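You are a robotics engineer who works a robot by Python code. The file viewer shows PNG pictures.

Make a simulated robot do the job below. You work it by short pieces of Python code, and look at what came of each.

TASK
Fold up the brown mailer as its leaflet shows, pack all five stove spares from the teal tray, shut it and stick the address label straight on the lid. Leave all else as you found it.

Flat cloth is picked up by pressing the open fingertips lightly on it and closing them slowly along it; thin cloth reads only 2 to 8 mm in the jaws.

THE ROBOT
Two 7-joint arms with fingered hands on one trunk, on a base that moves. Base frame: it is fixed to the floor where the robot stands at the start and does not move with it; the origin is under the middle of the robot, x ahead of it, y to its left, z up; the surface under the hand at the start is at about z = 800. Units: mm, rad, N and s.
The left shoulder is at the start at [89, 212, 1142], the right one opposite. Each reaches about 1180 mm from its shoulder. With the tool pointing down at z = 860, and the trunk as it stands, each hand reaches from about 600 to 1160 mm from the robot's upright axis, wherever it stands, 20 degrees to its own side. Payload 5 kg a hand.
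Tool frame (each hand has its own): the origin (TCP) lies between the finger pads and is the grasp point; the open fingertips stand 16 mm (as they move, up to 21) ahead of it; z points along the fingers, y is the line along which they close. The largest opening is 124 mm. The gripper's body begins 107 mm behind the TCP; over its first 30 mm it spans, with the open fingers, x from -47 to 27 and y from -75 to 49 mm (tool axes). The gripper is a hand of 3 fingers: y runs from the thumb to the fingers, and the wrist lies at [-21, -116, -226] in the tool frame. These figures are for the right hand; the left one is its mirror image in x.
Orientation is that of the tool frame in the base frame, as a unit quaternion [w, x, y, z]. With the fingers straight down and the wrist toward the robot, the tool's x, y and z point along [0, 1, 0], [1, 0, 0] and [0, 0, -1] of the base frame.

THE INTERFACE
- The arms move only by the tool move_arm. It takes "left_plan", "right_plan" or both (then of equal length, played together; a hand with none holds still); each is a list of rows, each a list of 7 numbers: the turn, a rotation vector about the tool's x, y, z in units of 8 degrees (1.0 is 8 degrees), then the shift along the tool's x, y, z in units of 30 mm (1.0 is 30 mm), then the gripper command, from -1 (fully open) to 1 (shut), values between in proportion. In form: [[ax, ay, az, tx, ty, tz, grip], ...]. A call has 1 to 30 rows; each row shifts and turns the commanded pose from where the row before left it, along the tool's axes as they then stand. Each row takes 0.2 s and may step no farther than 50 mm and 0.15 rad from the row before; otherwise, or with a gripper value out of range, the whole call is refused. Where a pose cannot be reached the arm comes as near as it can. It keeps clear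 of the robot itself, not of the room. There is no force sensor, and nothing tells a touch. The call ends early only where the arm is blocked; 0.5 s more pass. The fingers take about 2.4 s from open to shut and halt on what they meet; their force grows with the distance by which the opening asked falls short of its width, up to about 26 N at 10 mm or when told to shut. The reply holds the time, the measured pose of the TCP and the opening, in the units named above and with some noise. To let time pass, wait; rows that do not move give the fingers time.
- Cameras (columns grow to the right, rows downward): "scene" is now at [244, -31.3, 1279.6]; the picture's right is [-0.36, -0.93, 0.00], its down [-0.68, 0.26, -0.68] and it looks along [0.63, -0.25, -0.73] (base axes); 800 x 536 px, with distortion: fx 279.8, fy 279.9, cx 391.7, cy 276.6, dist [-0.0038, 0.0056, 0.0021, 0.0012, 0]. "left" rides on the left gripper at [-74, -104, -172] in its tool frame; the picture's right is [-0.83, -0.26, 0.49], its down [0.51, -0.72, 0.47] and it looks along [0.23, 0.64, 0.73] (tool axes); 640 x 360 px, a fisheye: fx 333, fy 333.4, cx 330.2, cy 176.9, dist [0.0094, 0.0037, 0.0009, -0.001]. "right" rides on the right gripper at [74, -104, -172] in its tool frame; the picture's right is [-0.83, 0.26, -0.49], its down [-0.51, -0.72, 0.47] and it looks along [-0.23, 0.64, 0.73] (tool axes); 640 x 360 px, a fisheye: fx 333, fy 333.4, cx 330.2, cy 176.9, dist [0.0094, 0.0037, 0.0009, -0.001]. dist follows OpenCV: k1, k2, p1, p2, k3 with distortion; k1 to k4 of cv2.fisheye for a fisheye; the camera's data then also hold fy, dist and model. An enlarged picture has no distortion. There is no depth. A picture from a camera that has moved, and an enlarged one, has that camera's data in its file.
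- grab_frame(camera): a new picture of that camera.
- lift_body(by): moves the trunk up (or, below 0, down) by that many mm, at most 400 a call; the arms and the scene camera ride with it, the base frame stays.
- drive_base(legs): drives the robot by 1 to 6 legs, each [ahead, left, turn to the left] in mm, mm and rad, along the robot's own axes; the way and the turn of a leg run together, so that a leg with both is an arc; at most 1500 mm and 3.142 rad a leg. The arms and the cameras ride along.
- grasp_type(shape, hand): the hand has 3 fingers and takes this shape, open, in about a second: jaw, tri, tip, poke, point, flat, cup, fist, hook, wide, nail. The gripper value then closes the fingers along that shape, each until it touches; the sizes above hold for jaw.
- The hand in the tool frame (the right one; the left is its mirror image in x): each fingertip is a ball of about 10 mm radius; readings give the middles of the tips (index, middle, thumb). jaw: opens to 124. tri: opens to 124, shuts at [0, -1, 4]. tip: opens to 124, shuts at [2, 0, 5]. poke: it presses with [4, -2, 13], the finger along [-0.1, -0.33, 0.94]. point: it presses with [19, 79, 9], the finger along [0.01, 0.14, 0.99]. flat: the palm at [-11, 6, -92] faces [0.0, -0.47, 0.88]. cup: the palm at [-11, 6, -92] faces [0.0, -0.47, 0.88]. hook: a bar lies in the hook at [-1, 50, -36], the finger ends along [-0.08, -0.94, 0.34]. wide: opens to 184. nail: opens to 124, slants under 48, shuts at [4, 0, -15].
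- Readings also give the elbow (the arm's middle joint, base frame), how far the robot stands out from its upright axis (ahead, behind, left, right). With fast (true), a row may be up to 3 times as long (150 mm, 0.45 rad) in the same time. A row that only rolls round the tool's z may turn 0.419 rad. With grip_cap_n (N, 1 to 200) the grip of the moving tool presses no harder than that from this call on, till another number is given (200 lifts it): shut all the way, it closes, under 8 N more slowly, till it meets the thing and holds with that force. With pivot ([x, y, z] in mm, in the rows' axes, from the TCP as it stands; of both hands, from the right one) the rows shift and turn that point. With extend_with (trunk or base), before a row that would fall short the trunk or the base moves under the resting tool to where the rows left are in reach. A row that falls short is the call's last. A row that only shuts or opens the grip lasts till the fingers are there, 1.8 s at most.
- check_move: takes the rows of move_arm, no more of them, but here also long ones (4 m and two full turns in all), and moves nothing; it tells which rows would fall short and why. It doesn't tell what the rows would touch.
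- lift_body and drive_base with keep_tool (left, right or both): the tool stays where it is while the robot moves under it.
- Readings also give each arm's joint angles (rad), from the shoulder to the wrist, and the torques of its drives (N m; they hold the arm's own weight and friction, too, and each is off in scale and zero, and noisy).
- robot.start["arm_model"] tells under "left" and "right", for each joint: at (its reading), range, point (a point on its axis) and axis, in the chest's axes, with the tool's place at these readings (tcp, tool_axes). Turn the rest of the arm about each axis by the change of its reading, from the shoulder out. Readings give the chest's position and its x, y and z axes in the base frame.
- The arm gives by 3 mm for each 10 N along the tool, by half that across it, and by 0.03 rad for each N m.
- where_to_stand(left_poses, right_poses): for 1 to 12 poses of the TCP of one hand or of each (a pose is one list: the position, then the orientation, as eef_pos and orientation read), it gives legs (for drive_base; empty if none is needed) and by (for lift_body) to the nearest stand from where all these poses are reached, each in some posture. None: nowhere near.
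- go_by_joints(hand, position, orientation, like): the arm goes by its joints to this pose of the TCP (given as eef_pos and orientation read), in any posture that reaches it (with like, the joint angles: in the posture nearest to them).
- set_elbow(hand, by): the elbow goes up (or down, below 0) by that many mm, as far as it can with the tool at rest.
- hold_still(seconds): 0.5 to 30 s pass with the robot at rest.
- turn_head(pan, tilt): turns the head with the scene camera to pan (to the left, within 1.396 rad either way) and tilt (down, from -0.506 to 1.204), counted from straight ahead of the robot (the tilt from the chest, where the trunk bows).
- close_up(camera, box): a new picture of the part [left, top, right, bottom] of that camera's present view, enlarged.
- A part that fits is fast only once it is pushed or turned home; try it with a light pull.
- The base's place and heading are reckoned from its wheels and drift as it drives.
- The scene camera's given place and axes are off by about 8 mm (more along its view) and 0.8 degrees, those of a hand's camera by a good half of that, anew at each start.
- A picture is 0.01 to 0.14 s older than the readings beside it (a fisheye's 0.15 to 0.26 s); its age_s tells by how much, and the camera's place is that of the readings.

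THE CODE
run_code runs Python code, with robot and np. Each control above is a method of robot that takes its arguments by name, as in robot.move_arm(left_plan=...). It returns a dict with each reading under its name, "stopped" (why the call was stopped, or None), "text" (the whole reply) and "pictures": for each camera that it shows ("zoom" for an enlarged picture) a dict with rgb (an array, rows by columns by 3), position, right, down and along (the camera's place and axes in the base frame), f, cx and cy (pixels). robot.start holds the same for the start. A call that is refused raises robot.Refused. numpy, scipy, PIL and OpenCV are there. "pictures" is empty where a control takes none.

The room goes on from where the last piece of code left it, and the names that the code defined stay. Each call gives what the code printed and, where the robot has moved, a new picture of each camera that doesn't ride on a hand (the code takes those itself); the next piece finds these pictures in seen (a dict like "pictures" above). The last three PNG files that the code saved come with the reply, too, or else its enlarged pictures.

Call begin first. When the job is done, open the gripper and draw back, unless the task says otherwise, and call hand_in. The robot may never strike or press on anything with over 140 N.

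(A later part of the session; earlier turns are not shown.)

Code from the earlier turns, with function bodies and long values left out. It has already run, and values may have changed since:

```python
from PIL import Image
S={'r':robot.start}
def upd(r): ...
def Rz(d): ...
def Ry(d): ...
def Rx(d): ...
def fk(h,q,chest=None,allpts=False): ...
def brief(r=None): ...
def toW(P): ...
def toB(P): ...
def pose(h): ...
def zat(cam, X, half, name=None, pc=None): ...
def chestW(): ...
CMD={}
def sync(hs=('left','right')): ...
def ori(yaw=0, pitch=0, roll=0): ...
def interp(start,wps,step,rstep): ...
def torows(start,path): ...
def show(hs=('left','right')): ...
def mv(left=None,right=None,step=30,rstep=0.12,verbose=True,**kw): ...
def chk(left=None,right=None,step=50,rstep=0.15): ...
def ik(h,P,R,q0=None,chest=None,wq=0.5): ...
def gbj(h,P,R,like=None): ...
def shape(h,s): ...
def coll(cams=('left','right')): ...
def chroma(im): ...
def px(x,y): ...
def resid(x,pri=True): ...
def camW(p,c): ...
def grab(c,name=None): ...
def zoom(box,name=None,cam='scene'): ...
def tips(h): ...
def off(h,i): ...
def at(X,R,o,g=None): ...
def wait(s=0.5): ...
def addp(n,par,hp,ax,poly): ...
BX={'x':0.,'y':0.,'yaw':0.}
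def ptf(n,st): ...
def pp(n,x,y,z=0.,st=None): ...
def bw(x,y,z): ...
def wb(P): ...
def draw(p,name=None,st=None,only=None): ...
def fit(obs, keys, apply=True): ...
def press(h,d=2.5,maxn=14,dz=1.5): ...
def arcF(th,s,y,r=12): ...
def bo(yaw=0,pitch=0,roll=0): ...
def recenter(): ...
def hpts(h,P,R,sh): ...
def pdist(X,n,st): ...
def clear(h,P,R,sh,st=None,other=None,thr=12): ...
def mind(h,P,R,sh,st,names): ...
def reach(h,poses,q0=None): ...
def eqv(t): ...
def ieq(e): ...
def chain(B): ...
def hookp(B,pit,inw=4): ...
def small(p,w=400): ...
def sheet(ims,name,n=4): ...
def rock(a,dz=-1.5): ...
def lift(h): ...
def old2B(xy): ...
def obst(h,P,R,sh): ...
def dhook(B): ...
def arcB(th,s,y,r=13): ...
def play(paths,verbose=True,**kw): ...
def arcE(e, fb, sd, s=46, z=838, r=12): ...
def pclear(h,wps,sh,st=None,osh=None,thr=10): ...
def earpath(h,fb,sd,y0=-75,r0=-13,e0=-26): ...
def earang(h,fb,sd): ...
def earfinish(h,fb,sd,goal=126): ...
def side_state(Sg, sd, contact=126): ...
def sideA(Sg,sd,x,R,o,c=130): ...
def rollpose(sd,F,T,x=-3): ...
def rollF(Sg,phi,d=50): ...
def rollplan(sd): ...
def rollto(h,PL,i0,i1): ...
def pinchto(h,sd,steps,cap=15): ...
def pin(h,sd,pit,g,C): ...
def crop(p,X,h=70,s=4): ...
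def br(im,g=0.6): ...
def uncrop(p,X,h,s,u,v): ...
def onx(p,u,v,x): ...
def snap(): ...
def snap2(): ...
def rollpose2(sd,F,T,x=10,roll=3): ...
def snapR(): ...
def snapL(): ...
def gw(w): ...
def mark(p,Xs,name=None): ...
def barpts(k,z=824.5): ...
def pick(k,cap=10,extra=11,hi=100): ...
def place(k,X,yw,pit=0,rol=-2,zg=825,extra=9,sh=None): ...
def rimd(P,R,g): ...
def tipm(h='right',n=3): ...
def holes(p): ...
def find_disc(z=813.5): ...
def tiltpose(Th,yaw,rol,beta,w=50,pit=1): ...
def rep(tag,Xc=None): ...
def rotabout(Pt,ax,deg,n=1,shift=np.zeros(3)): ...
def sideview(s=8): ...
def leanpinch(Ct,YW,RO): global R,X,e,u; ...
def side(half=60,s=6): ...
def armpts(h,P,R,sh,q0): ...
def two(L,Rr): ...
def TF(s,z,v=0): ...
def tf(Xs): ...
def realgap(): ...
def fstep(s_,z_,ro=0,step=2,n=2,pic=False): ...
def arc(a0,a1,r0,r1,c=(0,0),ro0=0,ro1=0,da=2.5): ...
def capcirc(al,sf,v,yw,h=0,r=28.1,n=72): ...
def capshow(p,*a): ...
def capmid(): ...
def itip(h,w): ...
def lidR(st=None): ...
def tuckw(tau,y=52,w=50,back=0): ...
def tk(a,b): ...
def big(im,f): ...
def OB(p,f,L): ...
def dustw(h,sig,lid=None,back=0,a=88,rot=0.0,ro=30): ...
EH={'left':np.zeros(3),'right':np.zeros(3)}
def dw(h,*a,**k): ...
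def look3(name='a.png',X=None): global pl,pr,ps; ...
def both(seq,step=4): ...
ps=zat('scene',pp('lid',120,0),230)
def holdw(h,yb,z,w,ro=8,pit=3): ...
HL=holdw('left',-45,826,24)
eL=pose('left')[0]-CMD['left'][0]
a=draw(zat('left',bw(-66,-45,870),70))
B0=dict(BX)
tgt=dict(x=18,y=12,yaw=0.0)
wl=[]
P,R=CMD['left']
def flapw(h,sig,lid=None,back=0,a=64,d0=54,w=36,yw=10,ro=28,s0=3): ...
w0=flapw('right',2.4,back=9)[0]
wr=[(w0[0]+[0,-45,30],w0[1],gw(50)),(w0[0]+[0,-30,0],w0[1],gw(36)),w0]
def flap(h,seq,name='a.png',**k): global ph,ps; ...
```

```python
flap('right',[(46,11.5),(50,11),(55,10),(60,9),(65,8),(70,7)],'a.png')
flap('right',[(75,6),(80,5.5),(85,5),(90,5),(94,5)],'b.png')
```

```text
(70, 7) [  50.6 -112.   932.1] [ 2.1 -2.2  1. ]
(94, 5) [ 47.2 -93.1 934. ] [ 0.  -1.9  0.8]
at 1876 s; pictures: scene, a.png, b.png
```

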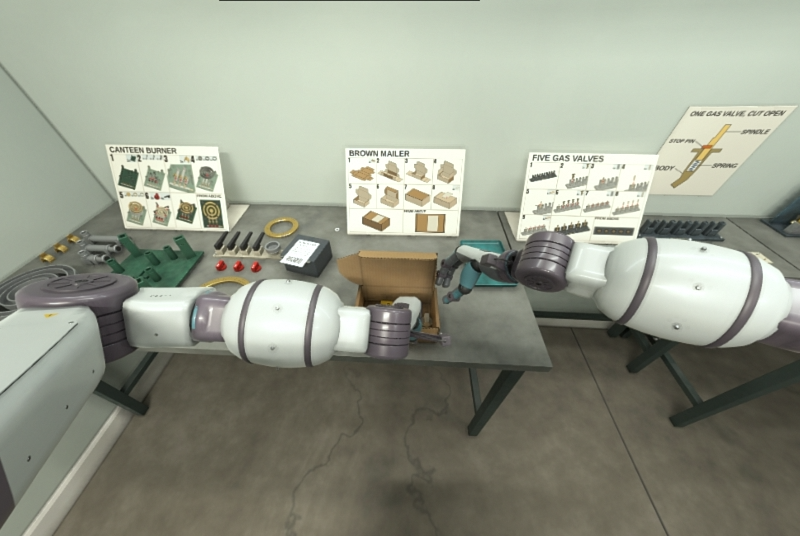

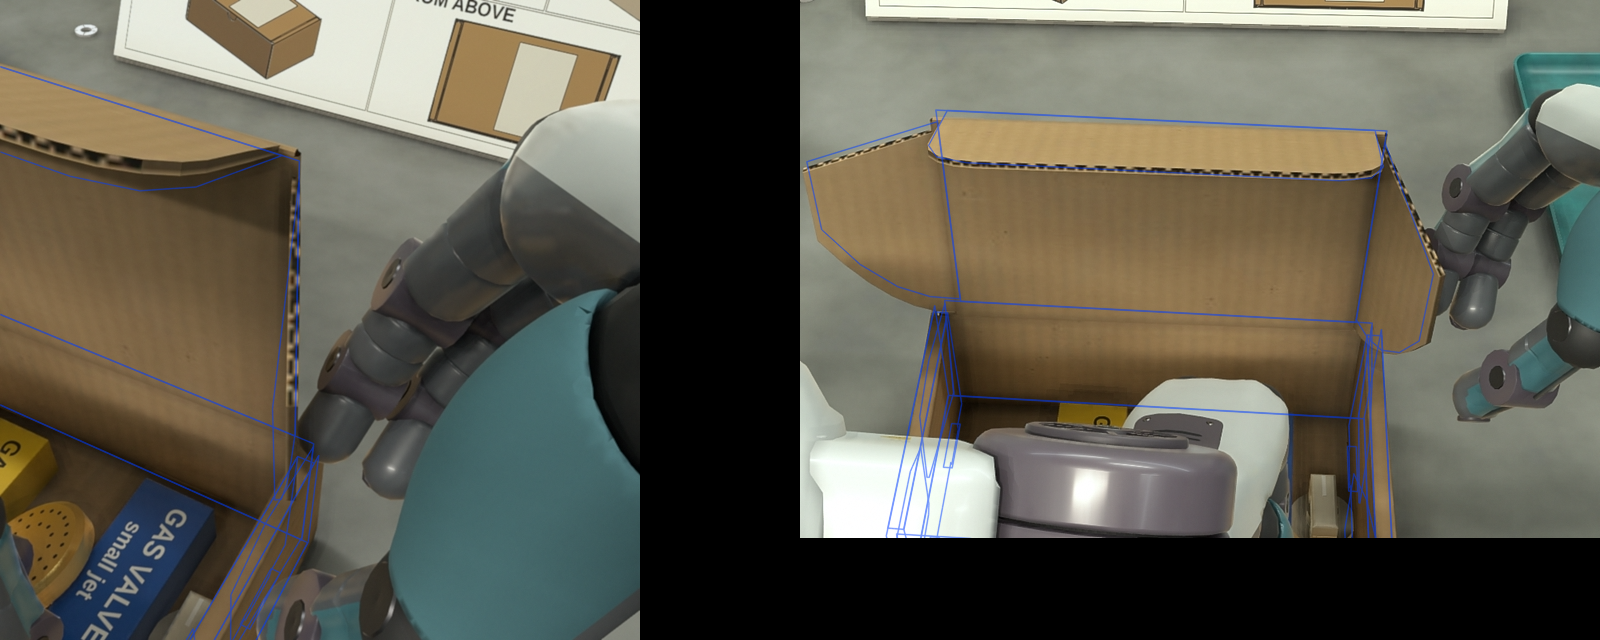

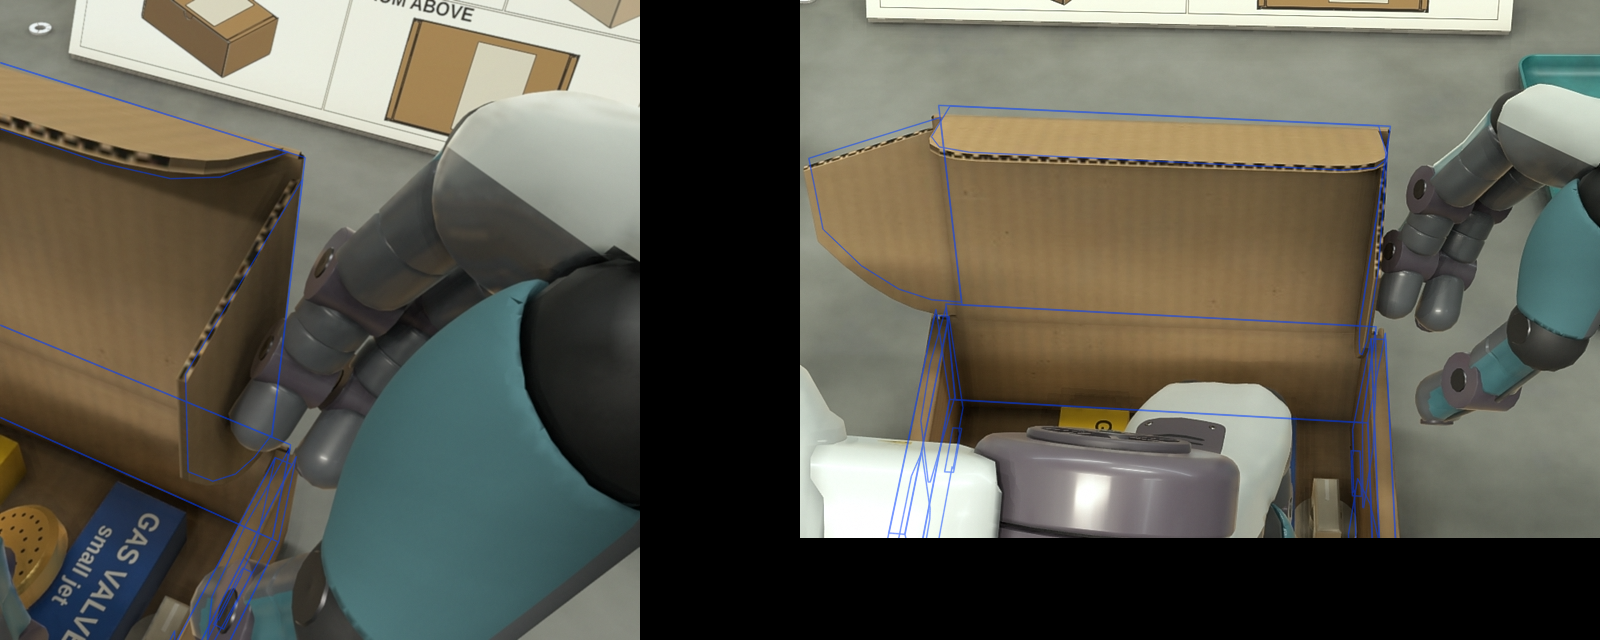

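```python
ws=[]
for s in [(85,5),(75,5),(65,5),(55,5),(50,5,8)]:
    w_=flapw('right',*s)[0]; ws.append((w_[0]-EH['right'],w_[1],w_[2]))
mv(right=ws,step=1000,verbose=False); P,R=CMD['right']; mv(right=(P+[0,-55,50],R),step=12,verbose=False)
BX['Dr']=62
P,R=CMD['left']; mv(left=(P+[0,0,2.5],R),verbose=False); mv(left=(None,None,gw(24)),verbose=False); wait(.6)
P,R=CMD['left']; mv(left=(P+[0,0,80],R),step=10,verbose=False)
wl=[(np.array([-85,100,960.]),ori(-15,0,-10),gw(30)),(np.array([-30,235,1000.]),ori(-12,0,-25),gw(36)),(np.array([55,225,1000.]),ori(-10,0,-28),gw(36))]
t_=chk(left=wl); m=pclear('left',wl,gw(36),osh=0.3,thr=60)
if 'every row' in t_ and m>8: mv(left=wl,step=20,verbose=False)
wait(.5)
ps=zat('scene',pp('lid',120,0),230); pl=zat('left',pp('lid',190,60),150); pr=zat('right',pp('lid',190,-60),150)
Image.fromarray(big(draw(ps),1.75)).save('a.png'); Image.fromarray(big(draw(pl),1.5)).save('b.png'); Image.fromarray(big(draw(pr),1.5)).save('c.png')
```

```text
every row is in reach
left fingertips at the last pose, as now bent (base frame): [[631.0, -141.0, 999.0], [633.0, -120.0, 988.0], [587.0, -129.0, 997.0]]
T/m0:30@[-52. -20. 917.] | F/m2:35@[-52. -20. 917.] | Dl/i2:38@[  55.  225. 1000.] | table/m2:101@[-52. -20. 917.] | other:t2/i0:150@[-52. -20. 917.]
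at 1889 s; pictures: scene, a.png, b.png, c.png
```

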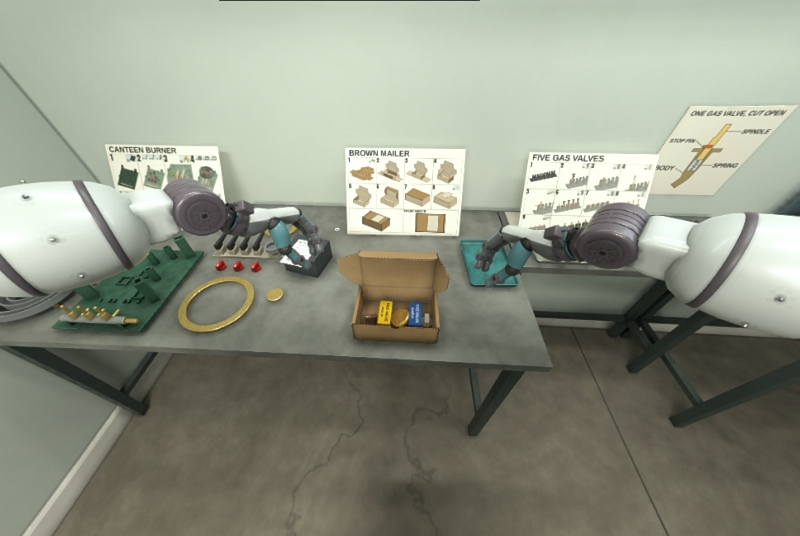

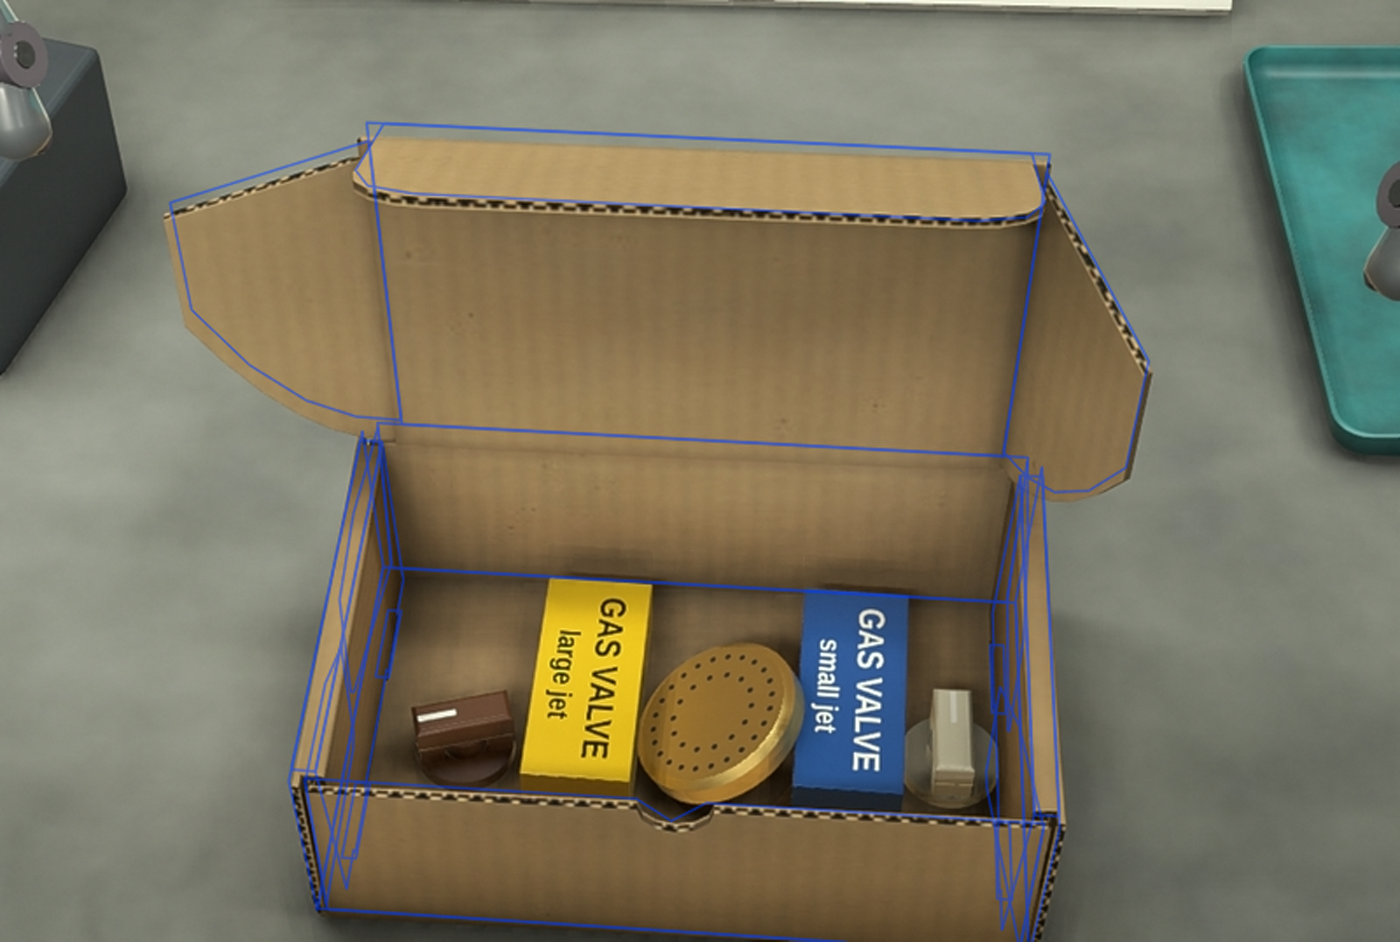

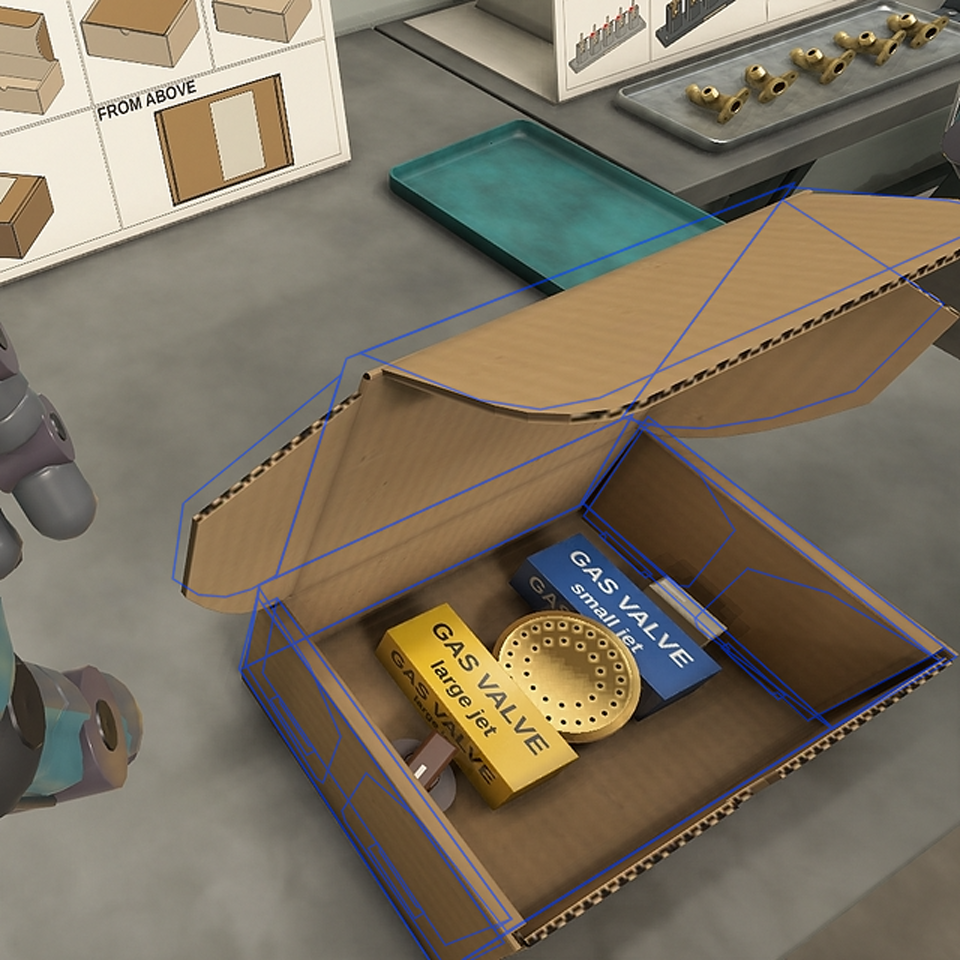

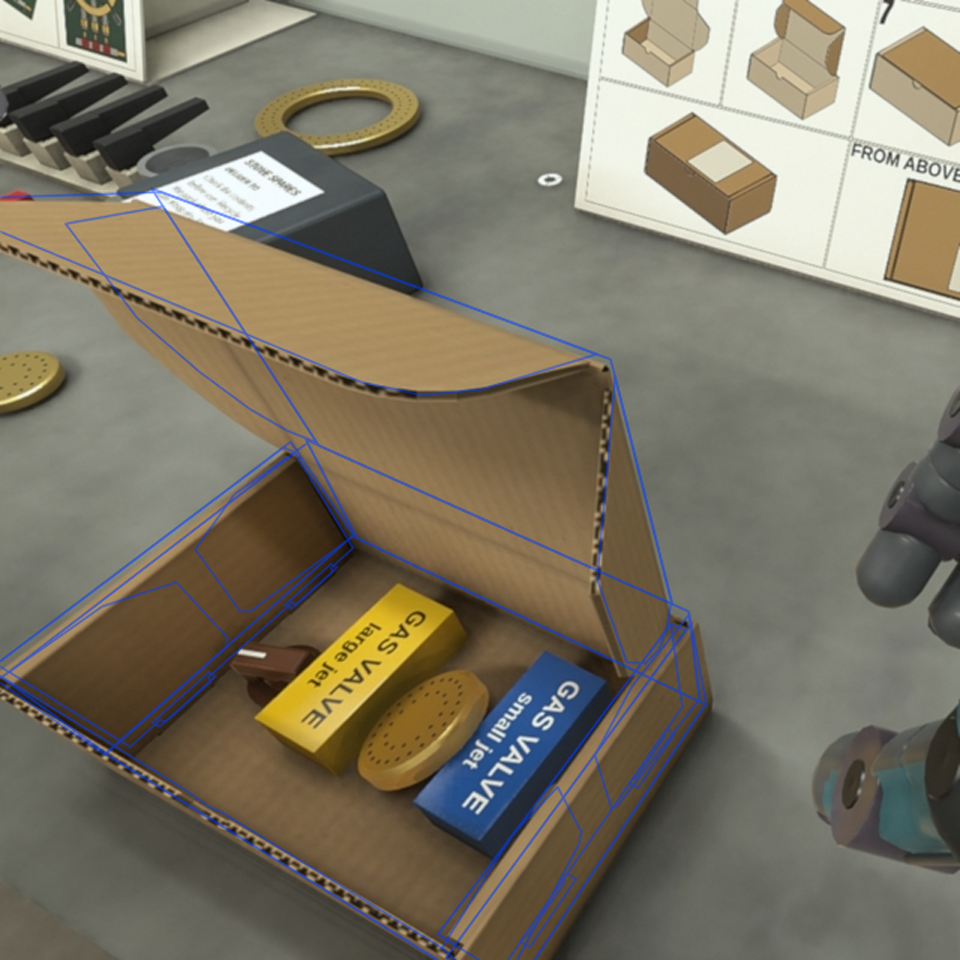

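```python
obs=OB(ps,1.75,[(308,787,'F',-136,105.5),(1052,824,'F',-136,-105.5),(322,908,'F',-67.5,105.5),(361,139,'lid',266,97.5),(1046,161,'lid',266,-97.5),(165,216,'Dl',239,157.5),(186,326,'Dl',194,157.5),(1150,373,'Dr',239,-157.5),(1130,478,'Dr',194,-157.5),(378,441,'B',136,105.5)])
obs+=OB(pl,1.5,[(367,377,'lid',266,97.5),(193,520,'Dl',239,157.5),(184,591,'Dl',194,157.5),(528,940,'F',-136,105.5),(955,655,'F',-136,-105.5),(243,675,'base',67.5,109.5),(578,417,'T',329,74)])
obs+=OB(pr,1.5,[(605,368,'lid',266,-97.5),(596,596,'Dr',239,-157.5),(455,950,'F',-136,-105.5),(712,707,'base',67.5,-109.5),(420,396,'T',329,-74)])
fit(obs,['x','y','yaw','F','B','lid','Dl','Dr','T'])
HR=holdw('right',45,826,24,pit=2)
wr=[(np.array([-30,-215,990.]),ori(14,0,22),gw(30)),(np.array([-85,-80,960.]),ori(15,0,10),gw(24)),holdw('right',45,905,24,pit=2),HR]
t_=chk(right=wr); m=pclear('right',wr[:3],gw(24),osh=0.4,thr=60); print(clear('right',HR[0],HR[1],gw(24),thr=14))
if 'every row' in t_ and m>10:
    mv(right=wr[:3],step=20,verbose=False); wait(.5); eR=pose('right')[0]-CMD['right'][0]; print(eR.round(1))
    a=draw(zat('right',bw(-66,45,870),70)); sheet([a,draw(ps),draw(pl),draw(pr)],'a.png',2)
```

```text
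{'x': 17.2, 'y': 11.3, 'yaw': 0.9, 'F': 89.9, 'B': 89.7, 'lid': -0.1, 'Dl': 8.8, 'Dr': 63.3, 'T': 68.9} res [ 1.15  0.6   4.51  2.57  2.14  0.93  1.06  2.82  1.81  1.16  4.35  1.64
  0.71  0.92  1.63  0.89  7.93  2.19  3.73  2.63  2.01 12.42]
every row is in reach
right fingertips at the last pose, as now bent (base frame): [[544.0, -293.0, 827.0], [547.0, -317.0, 824.0], [489.0, -305.0, 825.0]]
T/m0:24@[-50.  58. 909.] | F/m2:27@[-50.  58. 909.] | Il/i2:48@[-50.  58. 909.] | Ul/i2:48@[-50.  58. 909.] | Dr/m0:50@[ -68. -120.  969.] | eFl/i2:52@[-50.  58. 909.] | Sl/i2:53@[-50.  58. 909.] | table/m2:93@[-50.  58. 909.] | other:t2/i0:145@[-50.  58. 909.]
F/m2:7 F/i2:8 F/t2:8 F/i1:11 base/m2:12 table/m2:14
[ 0.6 -0.4  0.4]
at 1894 s; pictures: scene, a.png
```

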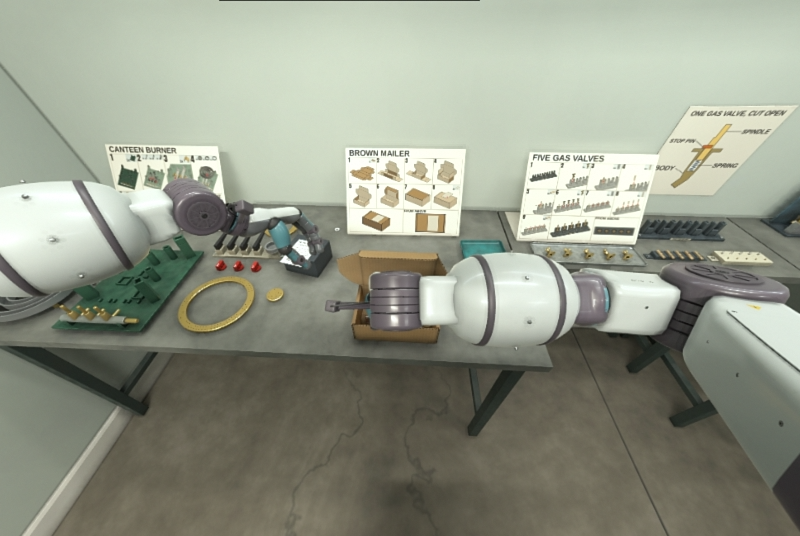

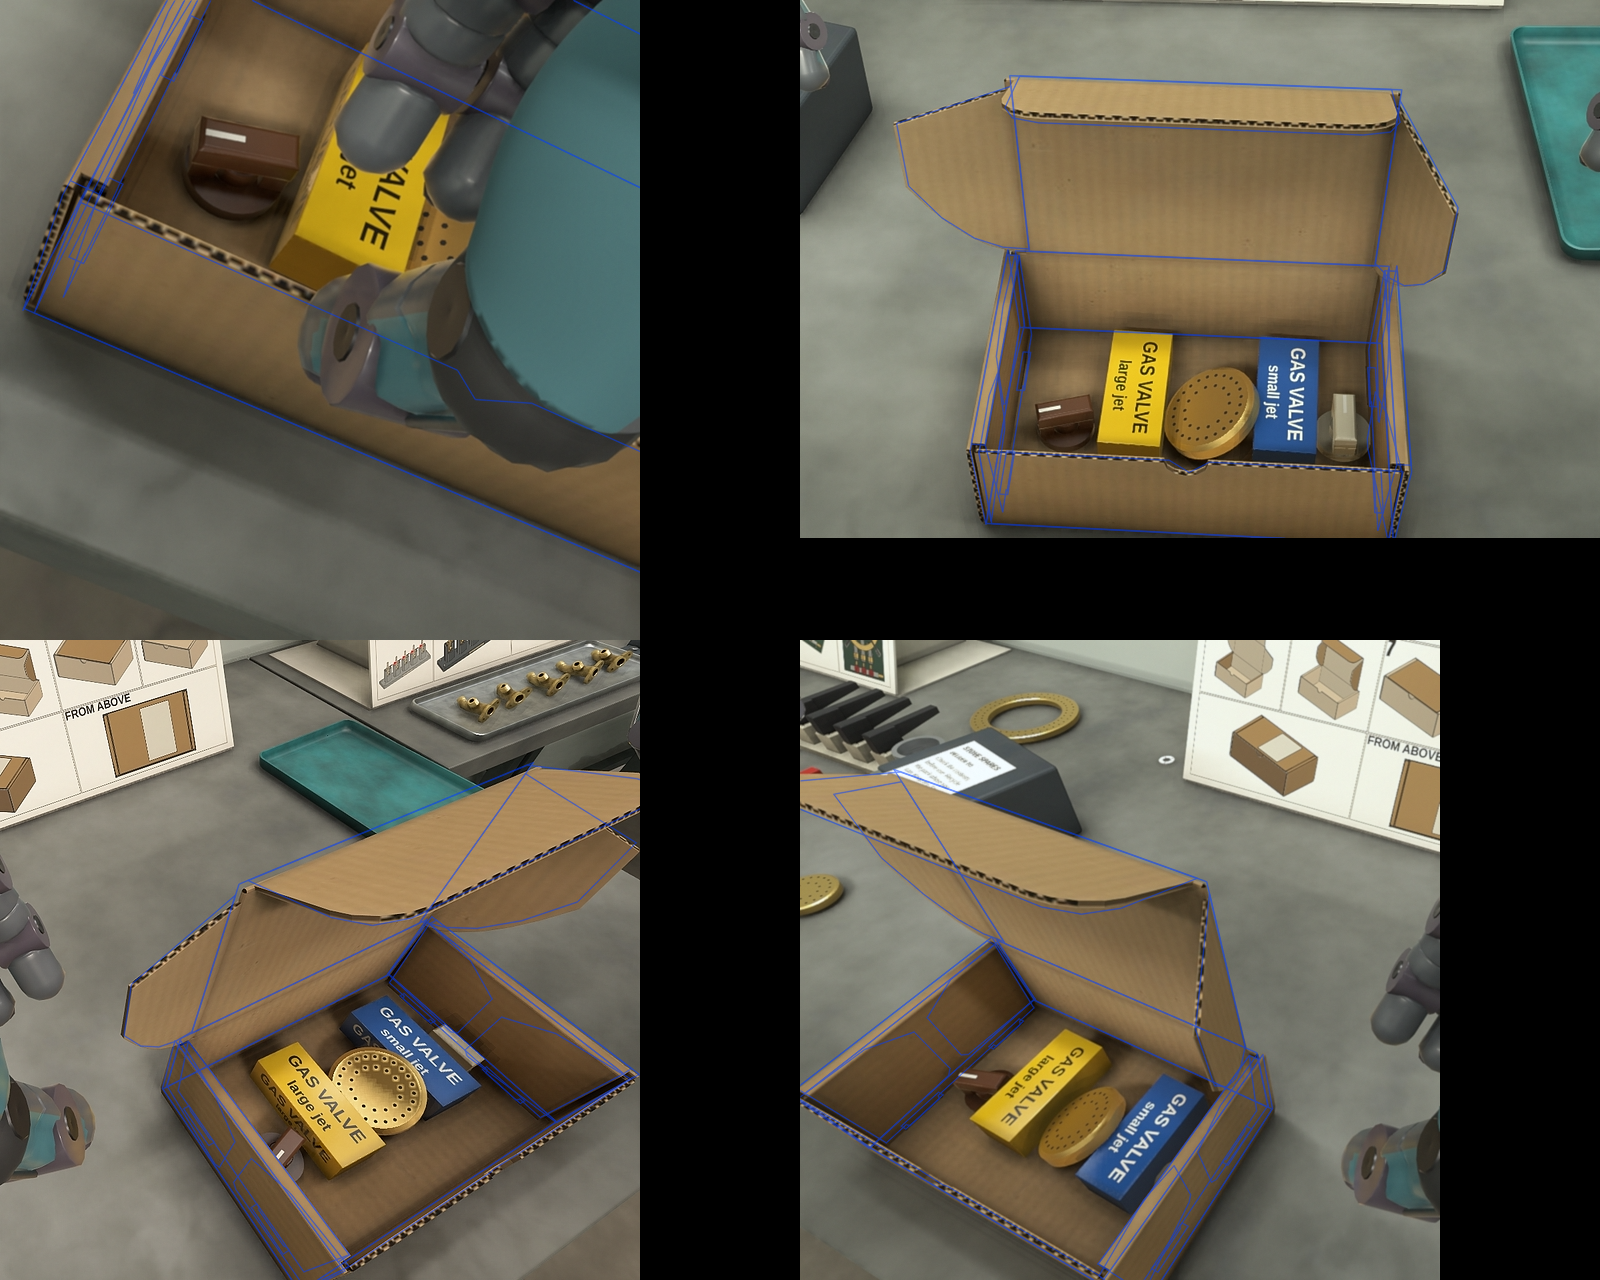

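```python
mv(right=(HR[0]-eR+[0.5,0,0],HR[1],HR[2]),step=8,verbose=False); print(np.array([wb(t) for t in tips('right')]).round(1).tolist())
mv(right=(None,None,1.0),verbose=False,grip_cap_n=200); wait(.8); print(S['r']['right_gripper_width'],np.array([wb(t) for t in tips('right')]).round(1).tolist())
P,R=CMD['right']; mv(right=(P-[0,0,2.5],R),step=1.3,verbose=False)
KW=dict(s0=9,ro=32,yw=5)
w0=flapw('left',8.8,back=9,**KW)[0]
wl=[(w0[0]+[0,40,35],w0[1],gw(36)),(w0[0]+[0,28,0],w0[1],gw(36)),w0]
m=pclear('left',wl,gw(36),osh=1.0,thr=15)
if m>2:
    mv(left=wl,step=10,verbose=False); wait(.5); EH['left']=tipm('left')[0]-(w0[0]+w0[1]@itip('left',36)); print(EH['left'].round(1))
    sheet([draw(zat('left',pp('Dl',205,125),85)),draw(zat('scene',pp('lid',170,40),170))],'a.png',2)
```

```text
[[-48.2, 54.1, 829.3], [-48.6, 32.0, 827.2], [-91.8, 46.1, 826.7]]
0.2 [[-58.3, 58.5, 825.1], [-59.2, 30.4, 822.1], [-76.5, 47.3, 824.4]]
Dl/i2:5@[ 66. 178. 934.] | other:i0/t2:103@[ 66. 178. 934.] | table/m2:112@[ 66. 206. 934.]
[-1.5 -0.3 -0.2]
at 1904 s; pictures: scene, a.png
```

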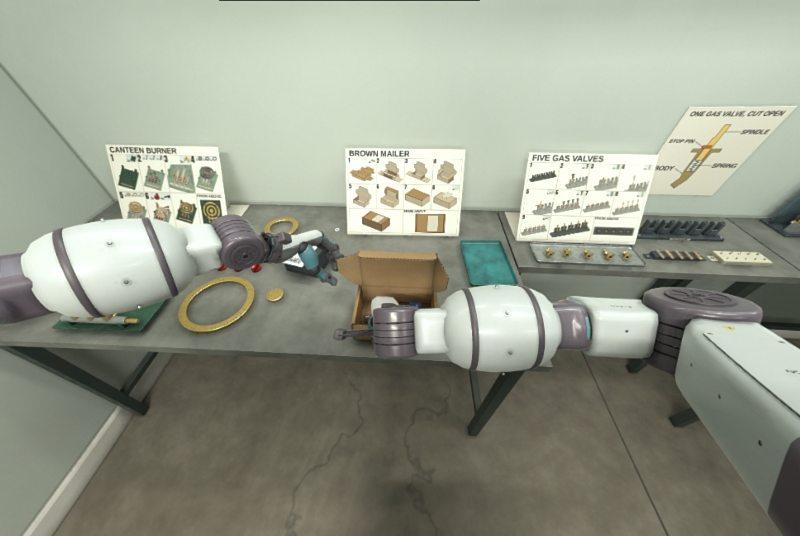

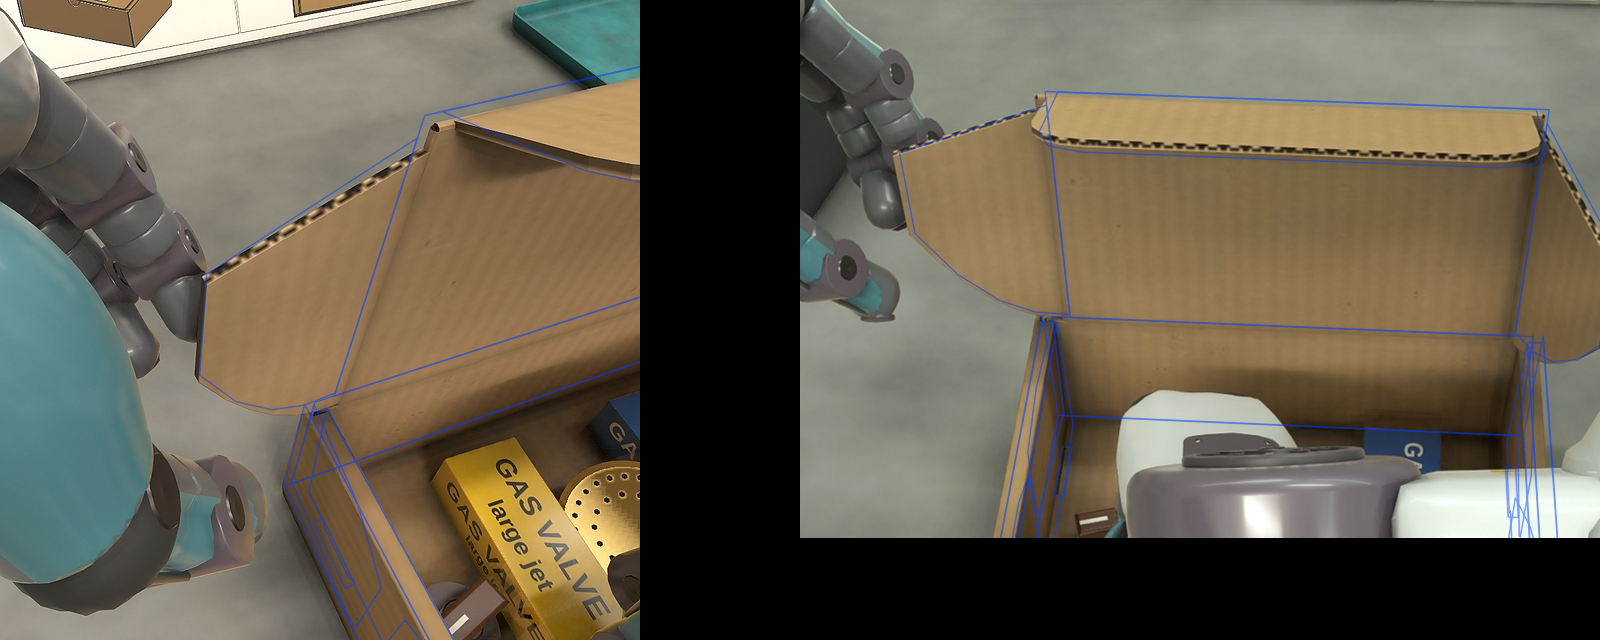

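```python
flap('left',[(9,0,5),(9,0,1),(10,2),(13,4),(16,5.5),(20,7),(24,8),(28,8),(32,8),(36,8),(40,8),(44,8),(48,7.5),(53,7)],'a.png',**KW)
flap('left',[(58,6),(63,5),(68,4),(73,3),(78,2),(83,1.5),(88,1),(91,1)],'b.png',**KW)
```

```text
(53, 7) [ 44.3 145.8 930.5] [ 1.2 -0.1  0.2]
(91, 1) [ 41.2 118.3 934.8] [ 1.3 -0.2  0.9]
at 1911 s; pictures: scene, a.png, b.png
```

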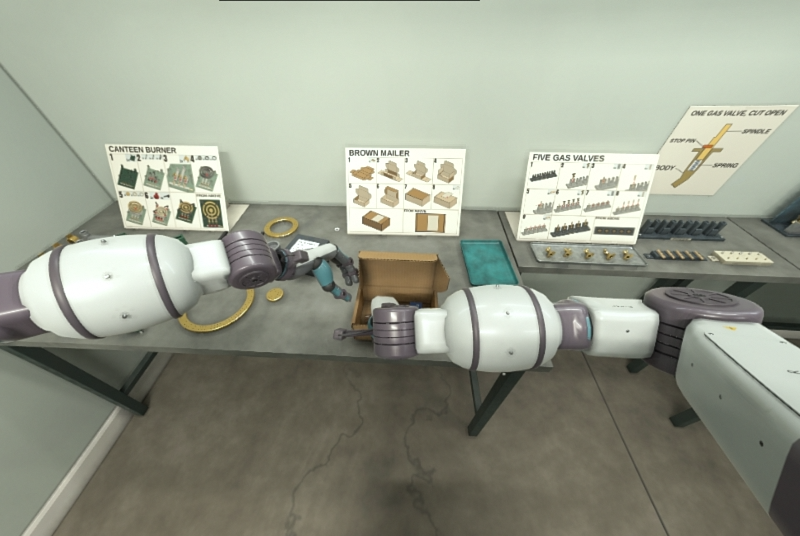

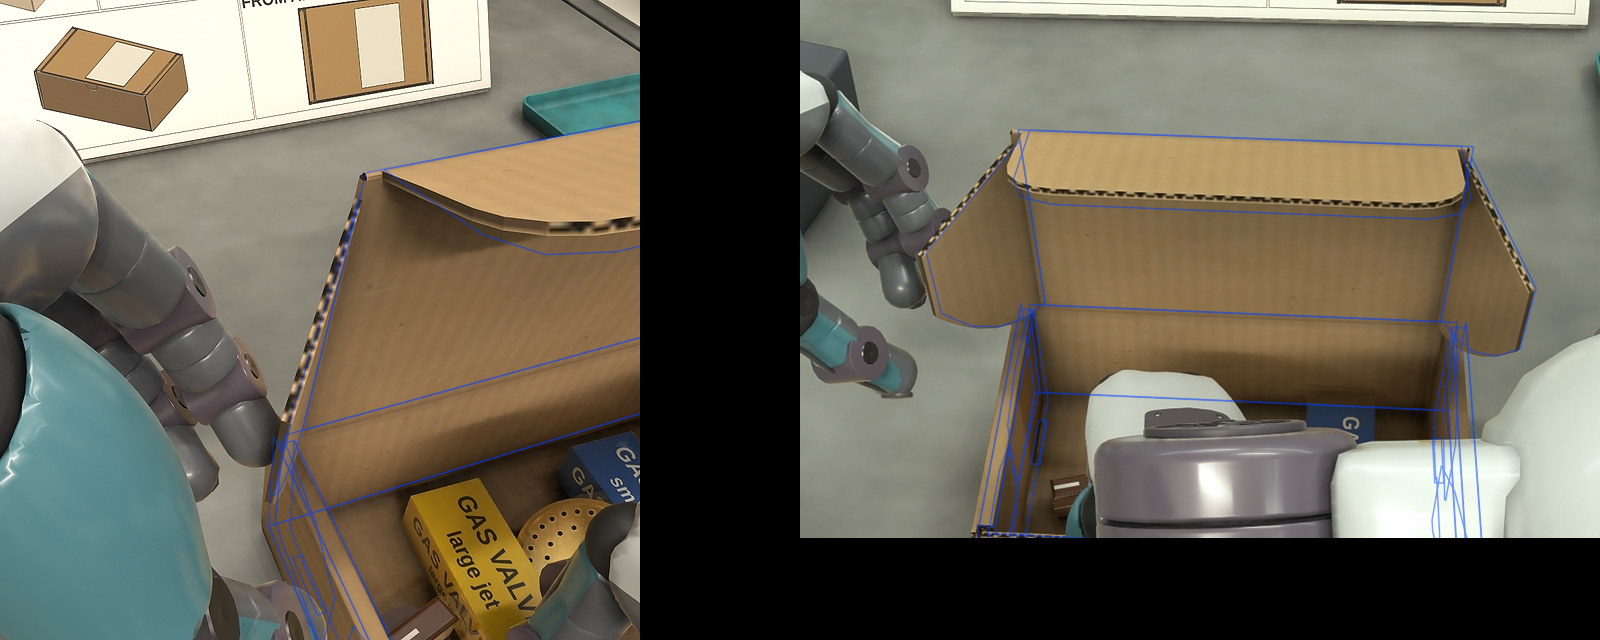

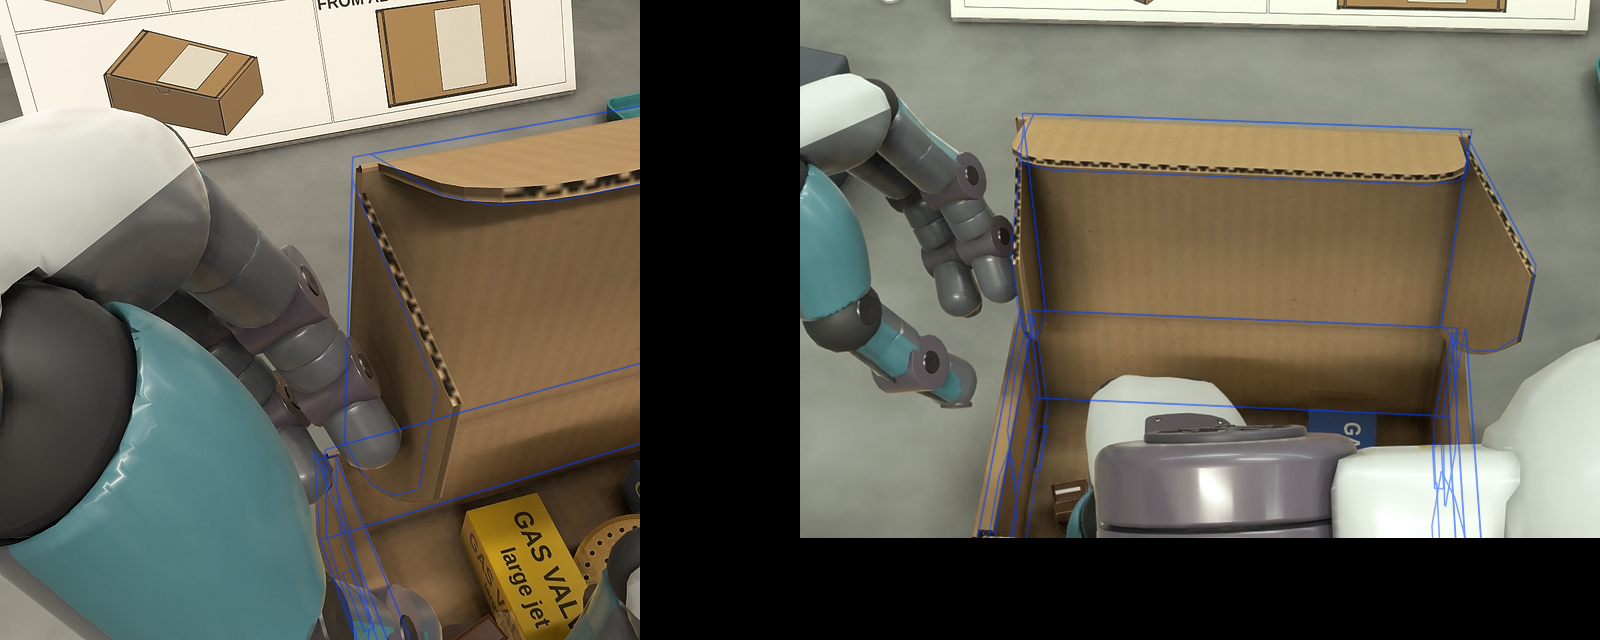

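```python
ws=[]
for s in [(83,1),(73,1),(63,1),(53,1),(50,1,8)]:
    w_=flapw('left',*s,**KW)[0]; ws.append((w_[0]-EH['left'],w_[1],w_[2]))
mv(left=ws,step=1000,verbose=False); P,R=CMD['left']; mv(left=(P+[0,45,45],R),step=12,verbose=False)
BX['Dl']=63; BX['T']=66
P,R=CMD['right']; mv(right=(P+[0,0,2.5],R),verbose=False); mv(right=(None,None,gw(24)),verbose=False); wait(.6)
P,R=CMD['right']; mv(right=(P+[0,0,80],R),step=10,verbose=False)
wr=[(np.array([-85,-80,960.]),ori(15,0,10),gw(30)),(np.array([-40,-190,985.]),ori(5,0,25),gw(36)),(np.array([10,-175,985.]),ori(-5,0,30),gw(36))]
t_=chk(right=wr); m=pclear('right',wr,gw(36),osh=0.4,thr=60)
if 'every row' in t_ and m>8: mv(right=wr,step=20,verbose=False)
mv(left=(np.array([10,200,985.]),ori(5,0,-30),None),step=12,verbose=False); wait(.5)
ps=zat('scene',pp('lid',120,0),200); pl=zat('left',pp('lid',175,80),120); pr=zat('right',pp('lid',175,-80),120)
Image.fromarray(big(draw(ps),1.75)).save('a.png'); Image.fromarray(big(draw(pl),1.5)).save('b.png'); Image.fromarray(big(draw(pr),1.5)).save('c.png')
```

```text
every row is in reach
right fingertips at the last pose, as now bent (base frame): [[614.0, -523.0, 985.0], [613.0, -544.0, 972.0], [569.0, -531.0, 982.0]]
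T/m0:24@[-54.  46. 915.] | F/m2:33@[-54.  46. 915.] | Dr/i2:45@[  10. -175.  985.] | table/m2:98@[-54.  46. 915.] | other:t2/i0:133@[-54.  46. 915.]
at 1925 s; pictures: scene, a.png, b.png, c.png
```

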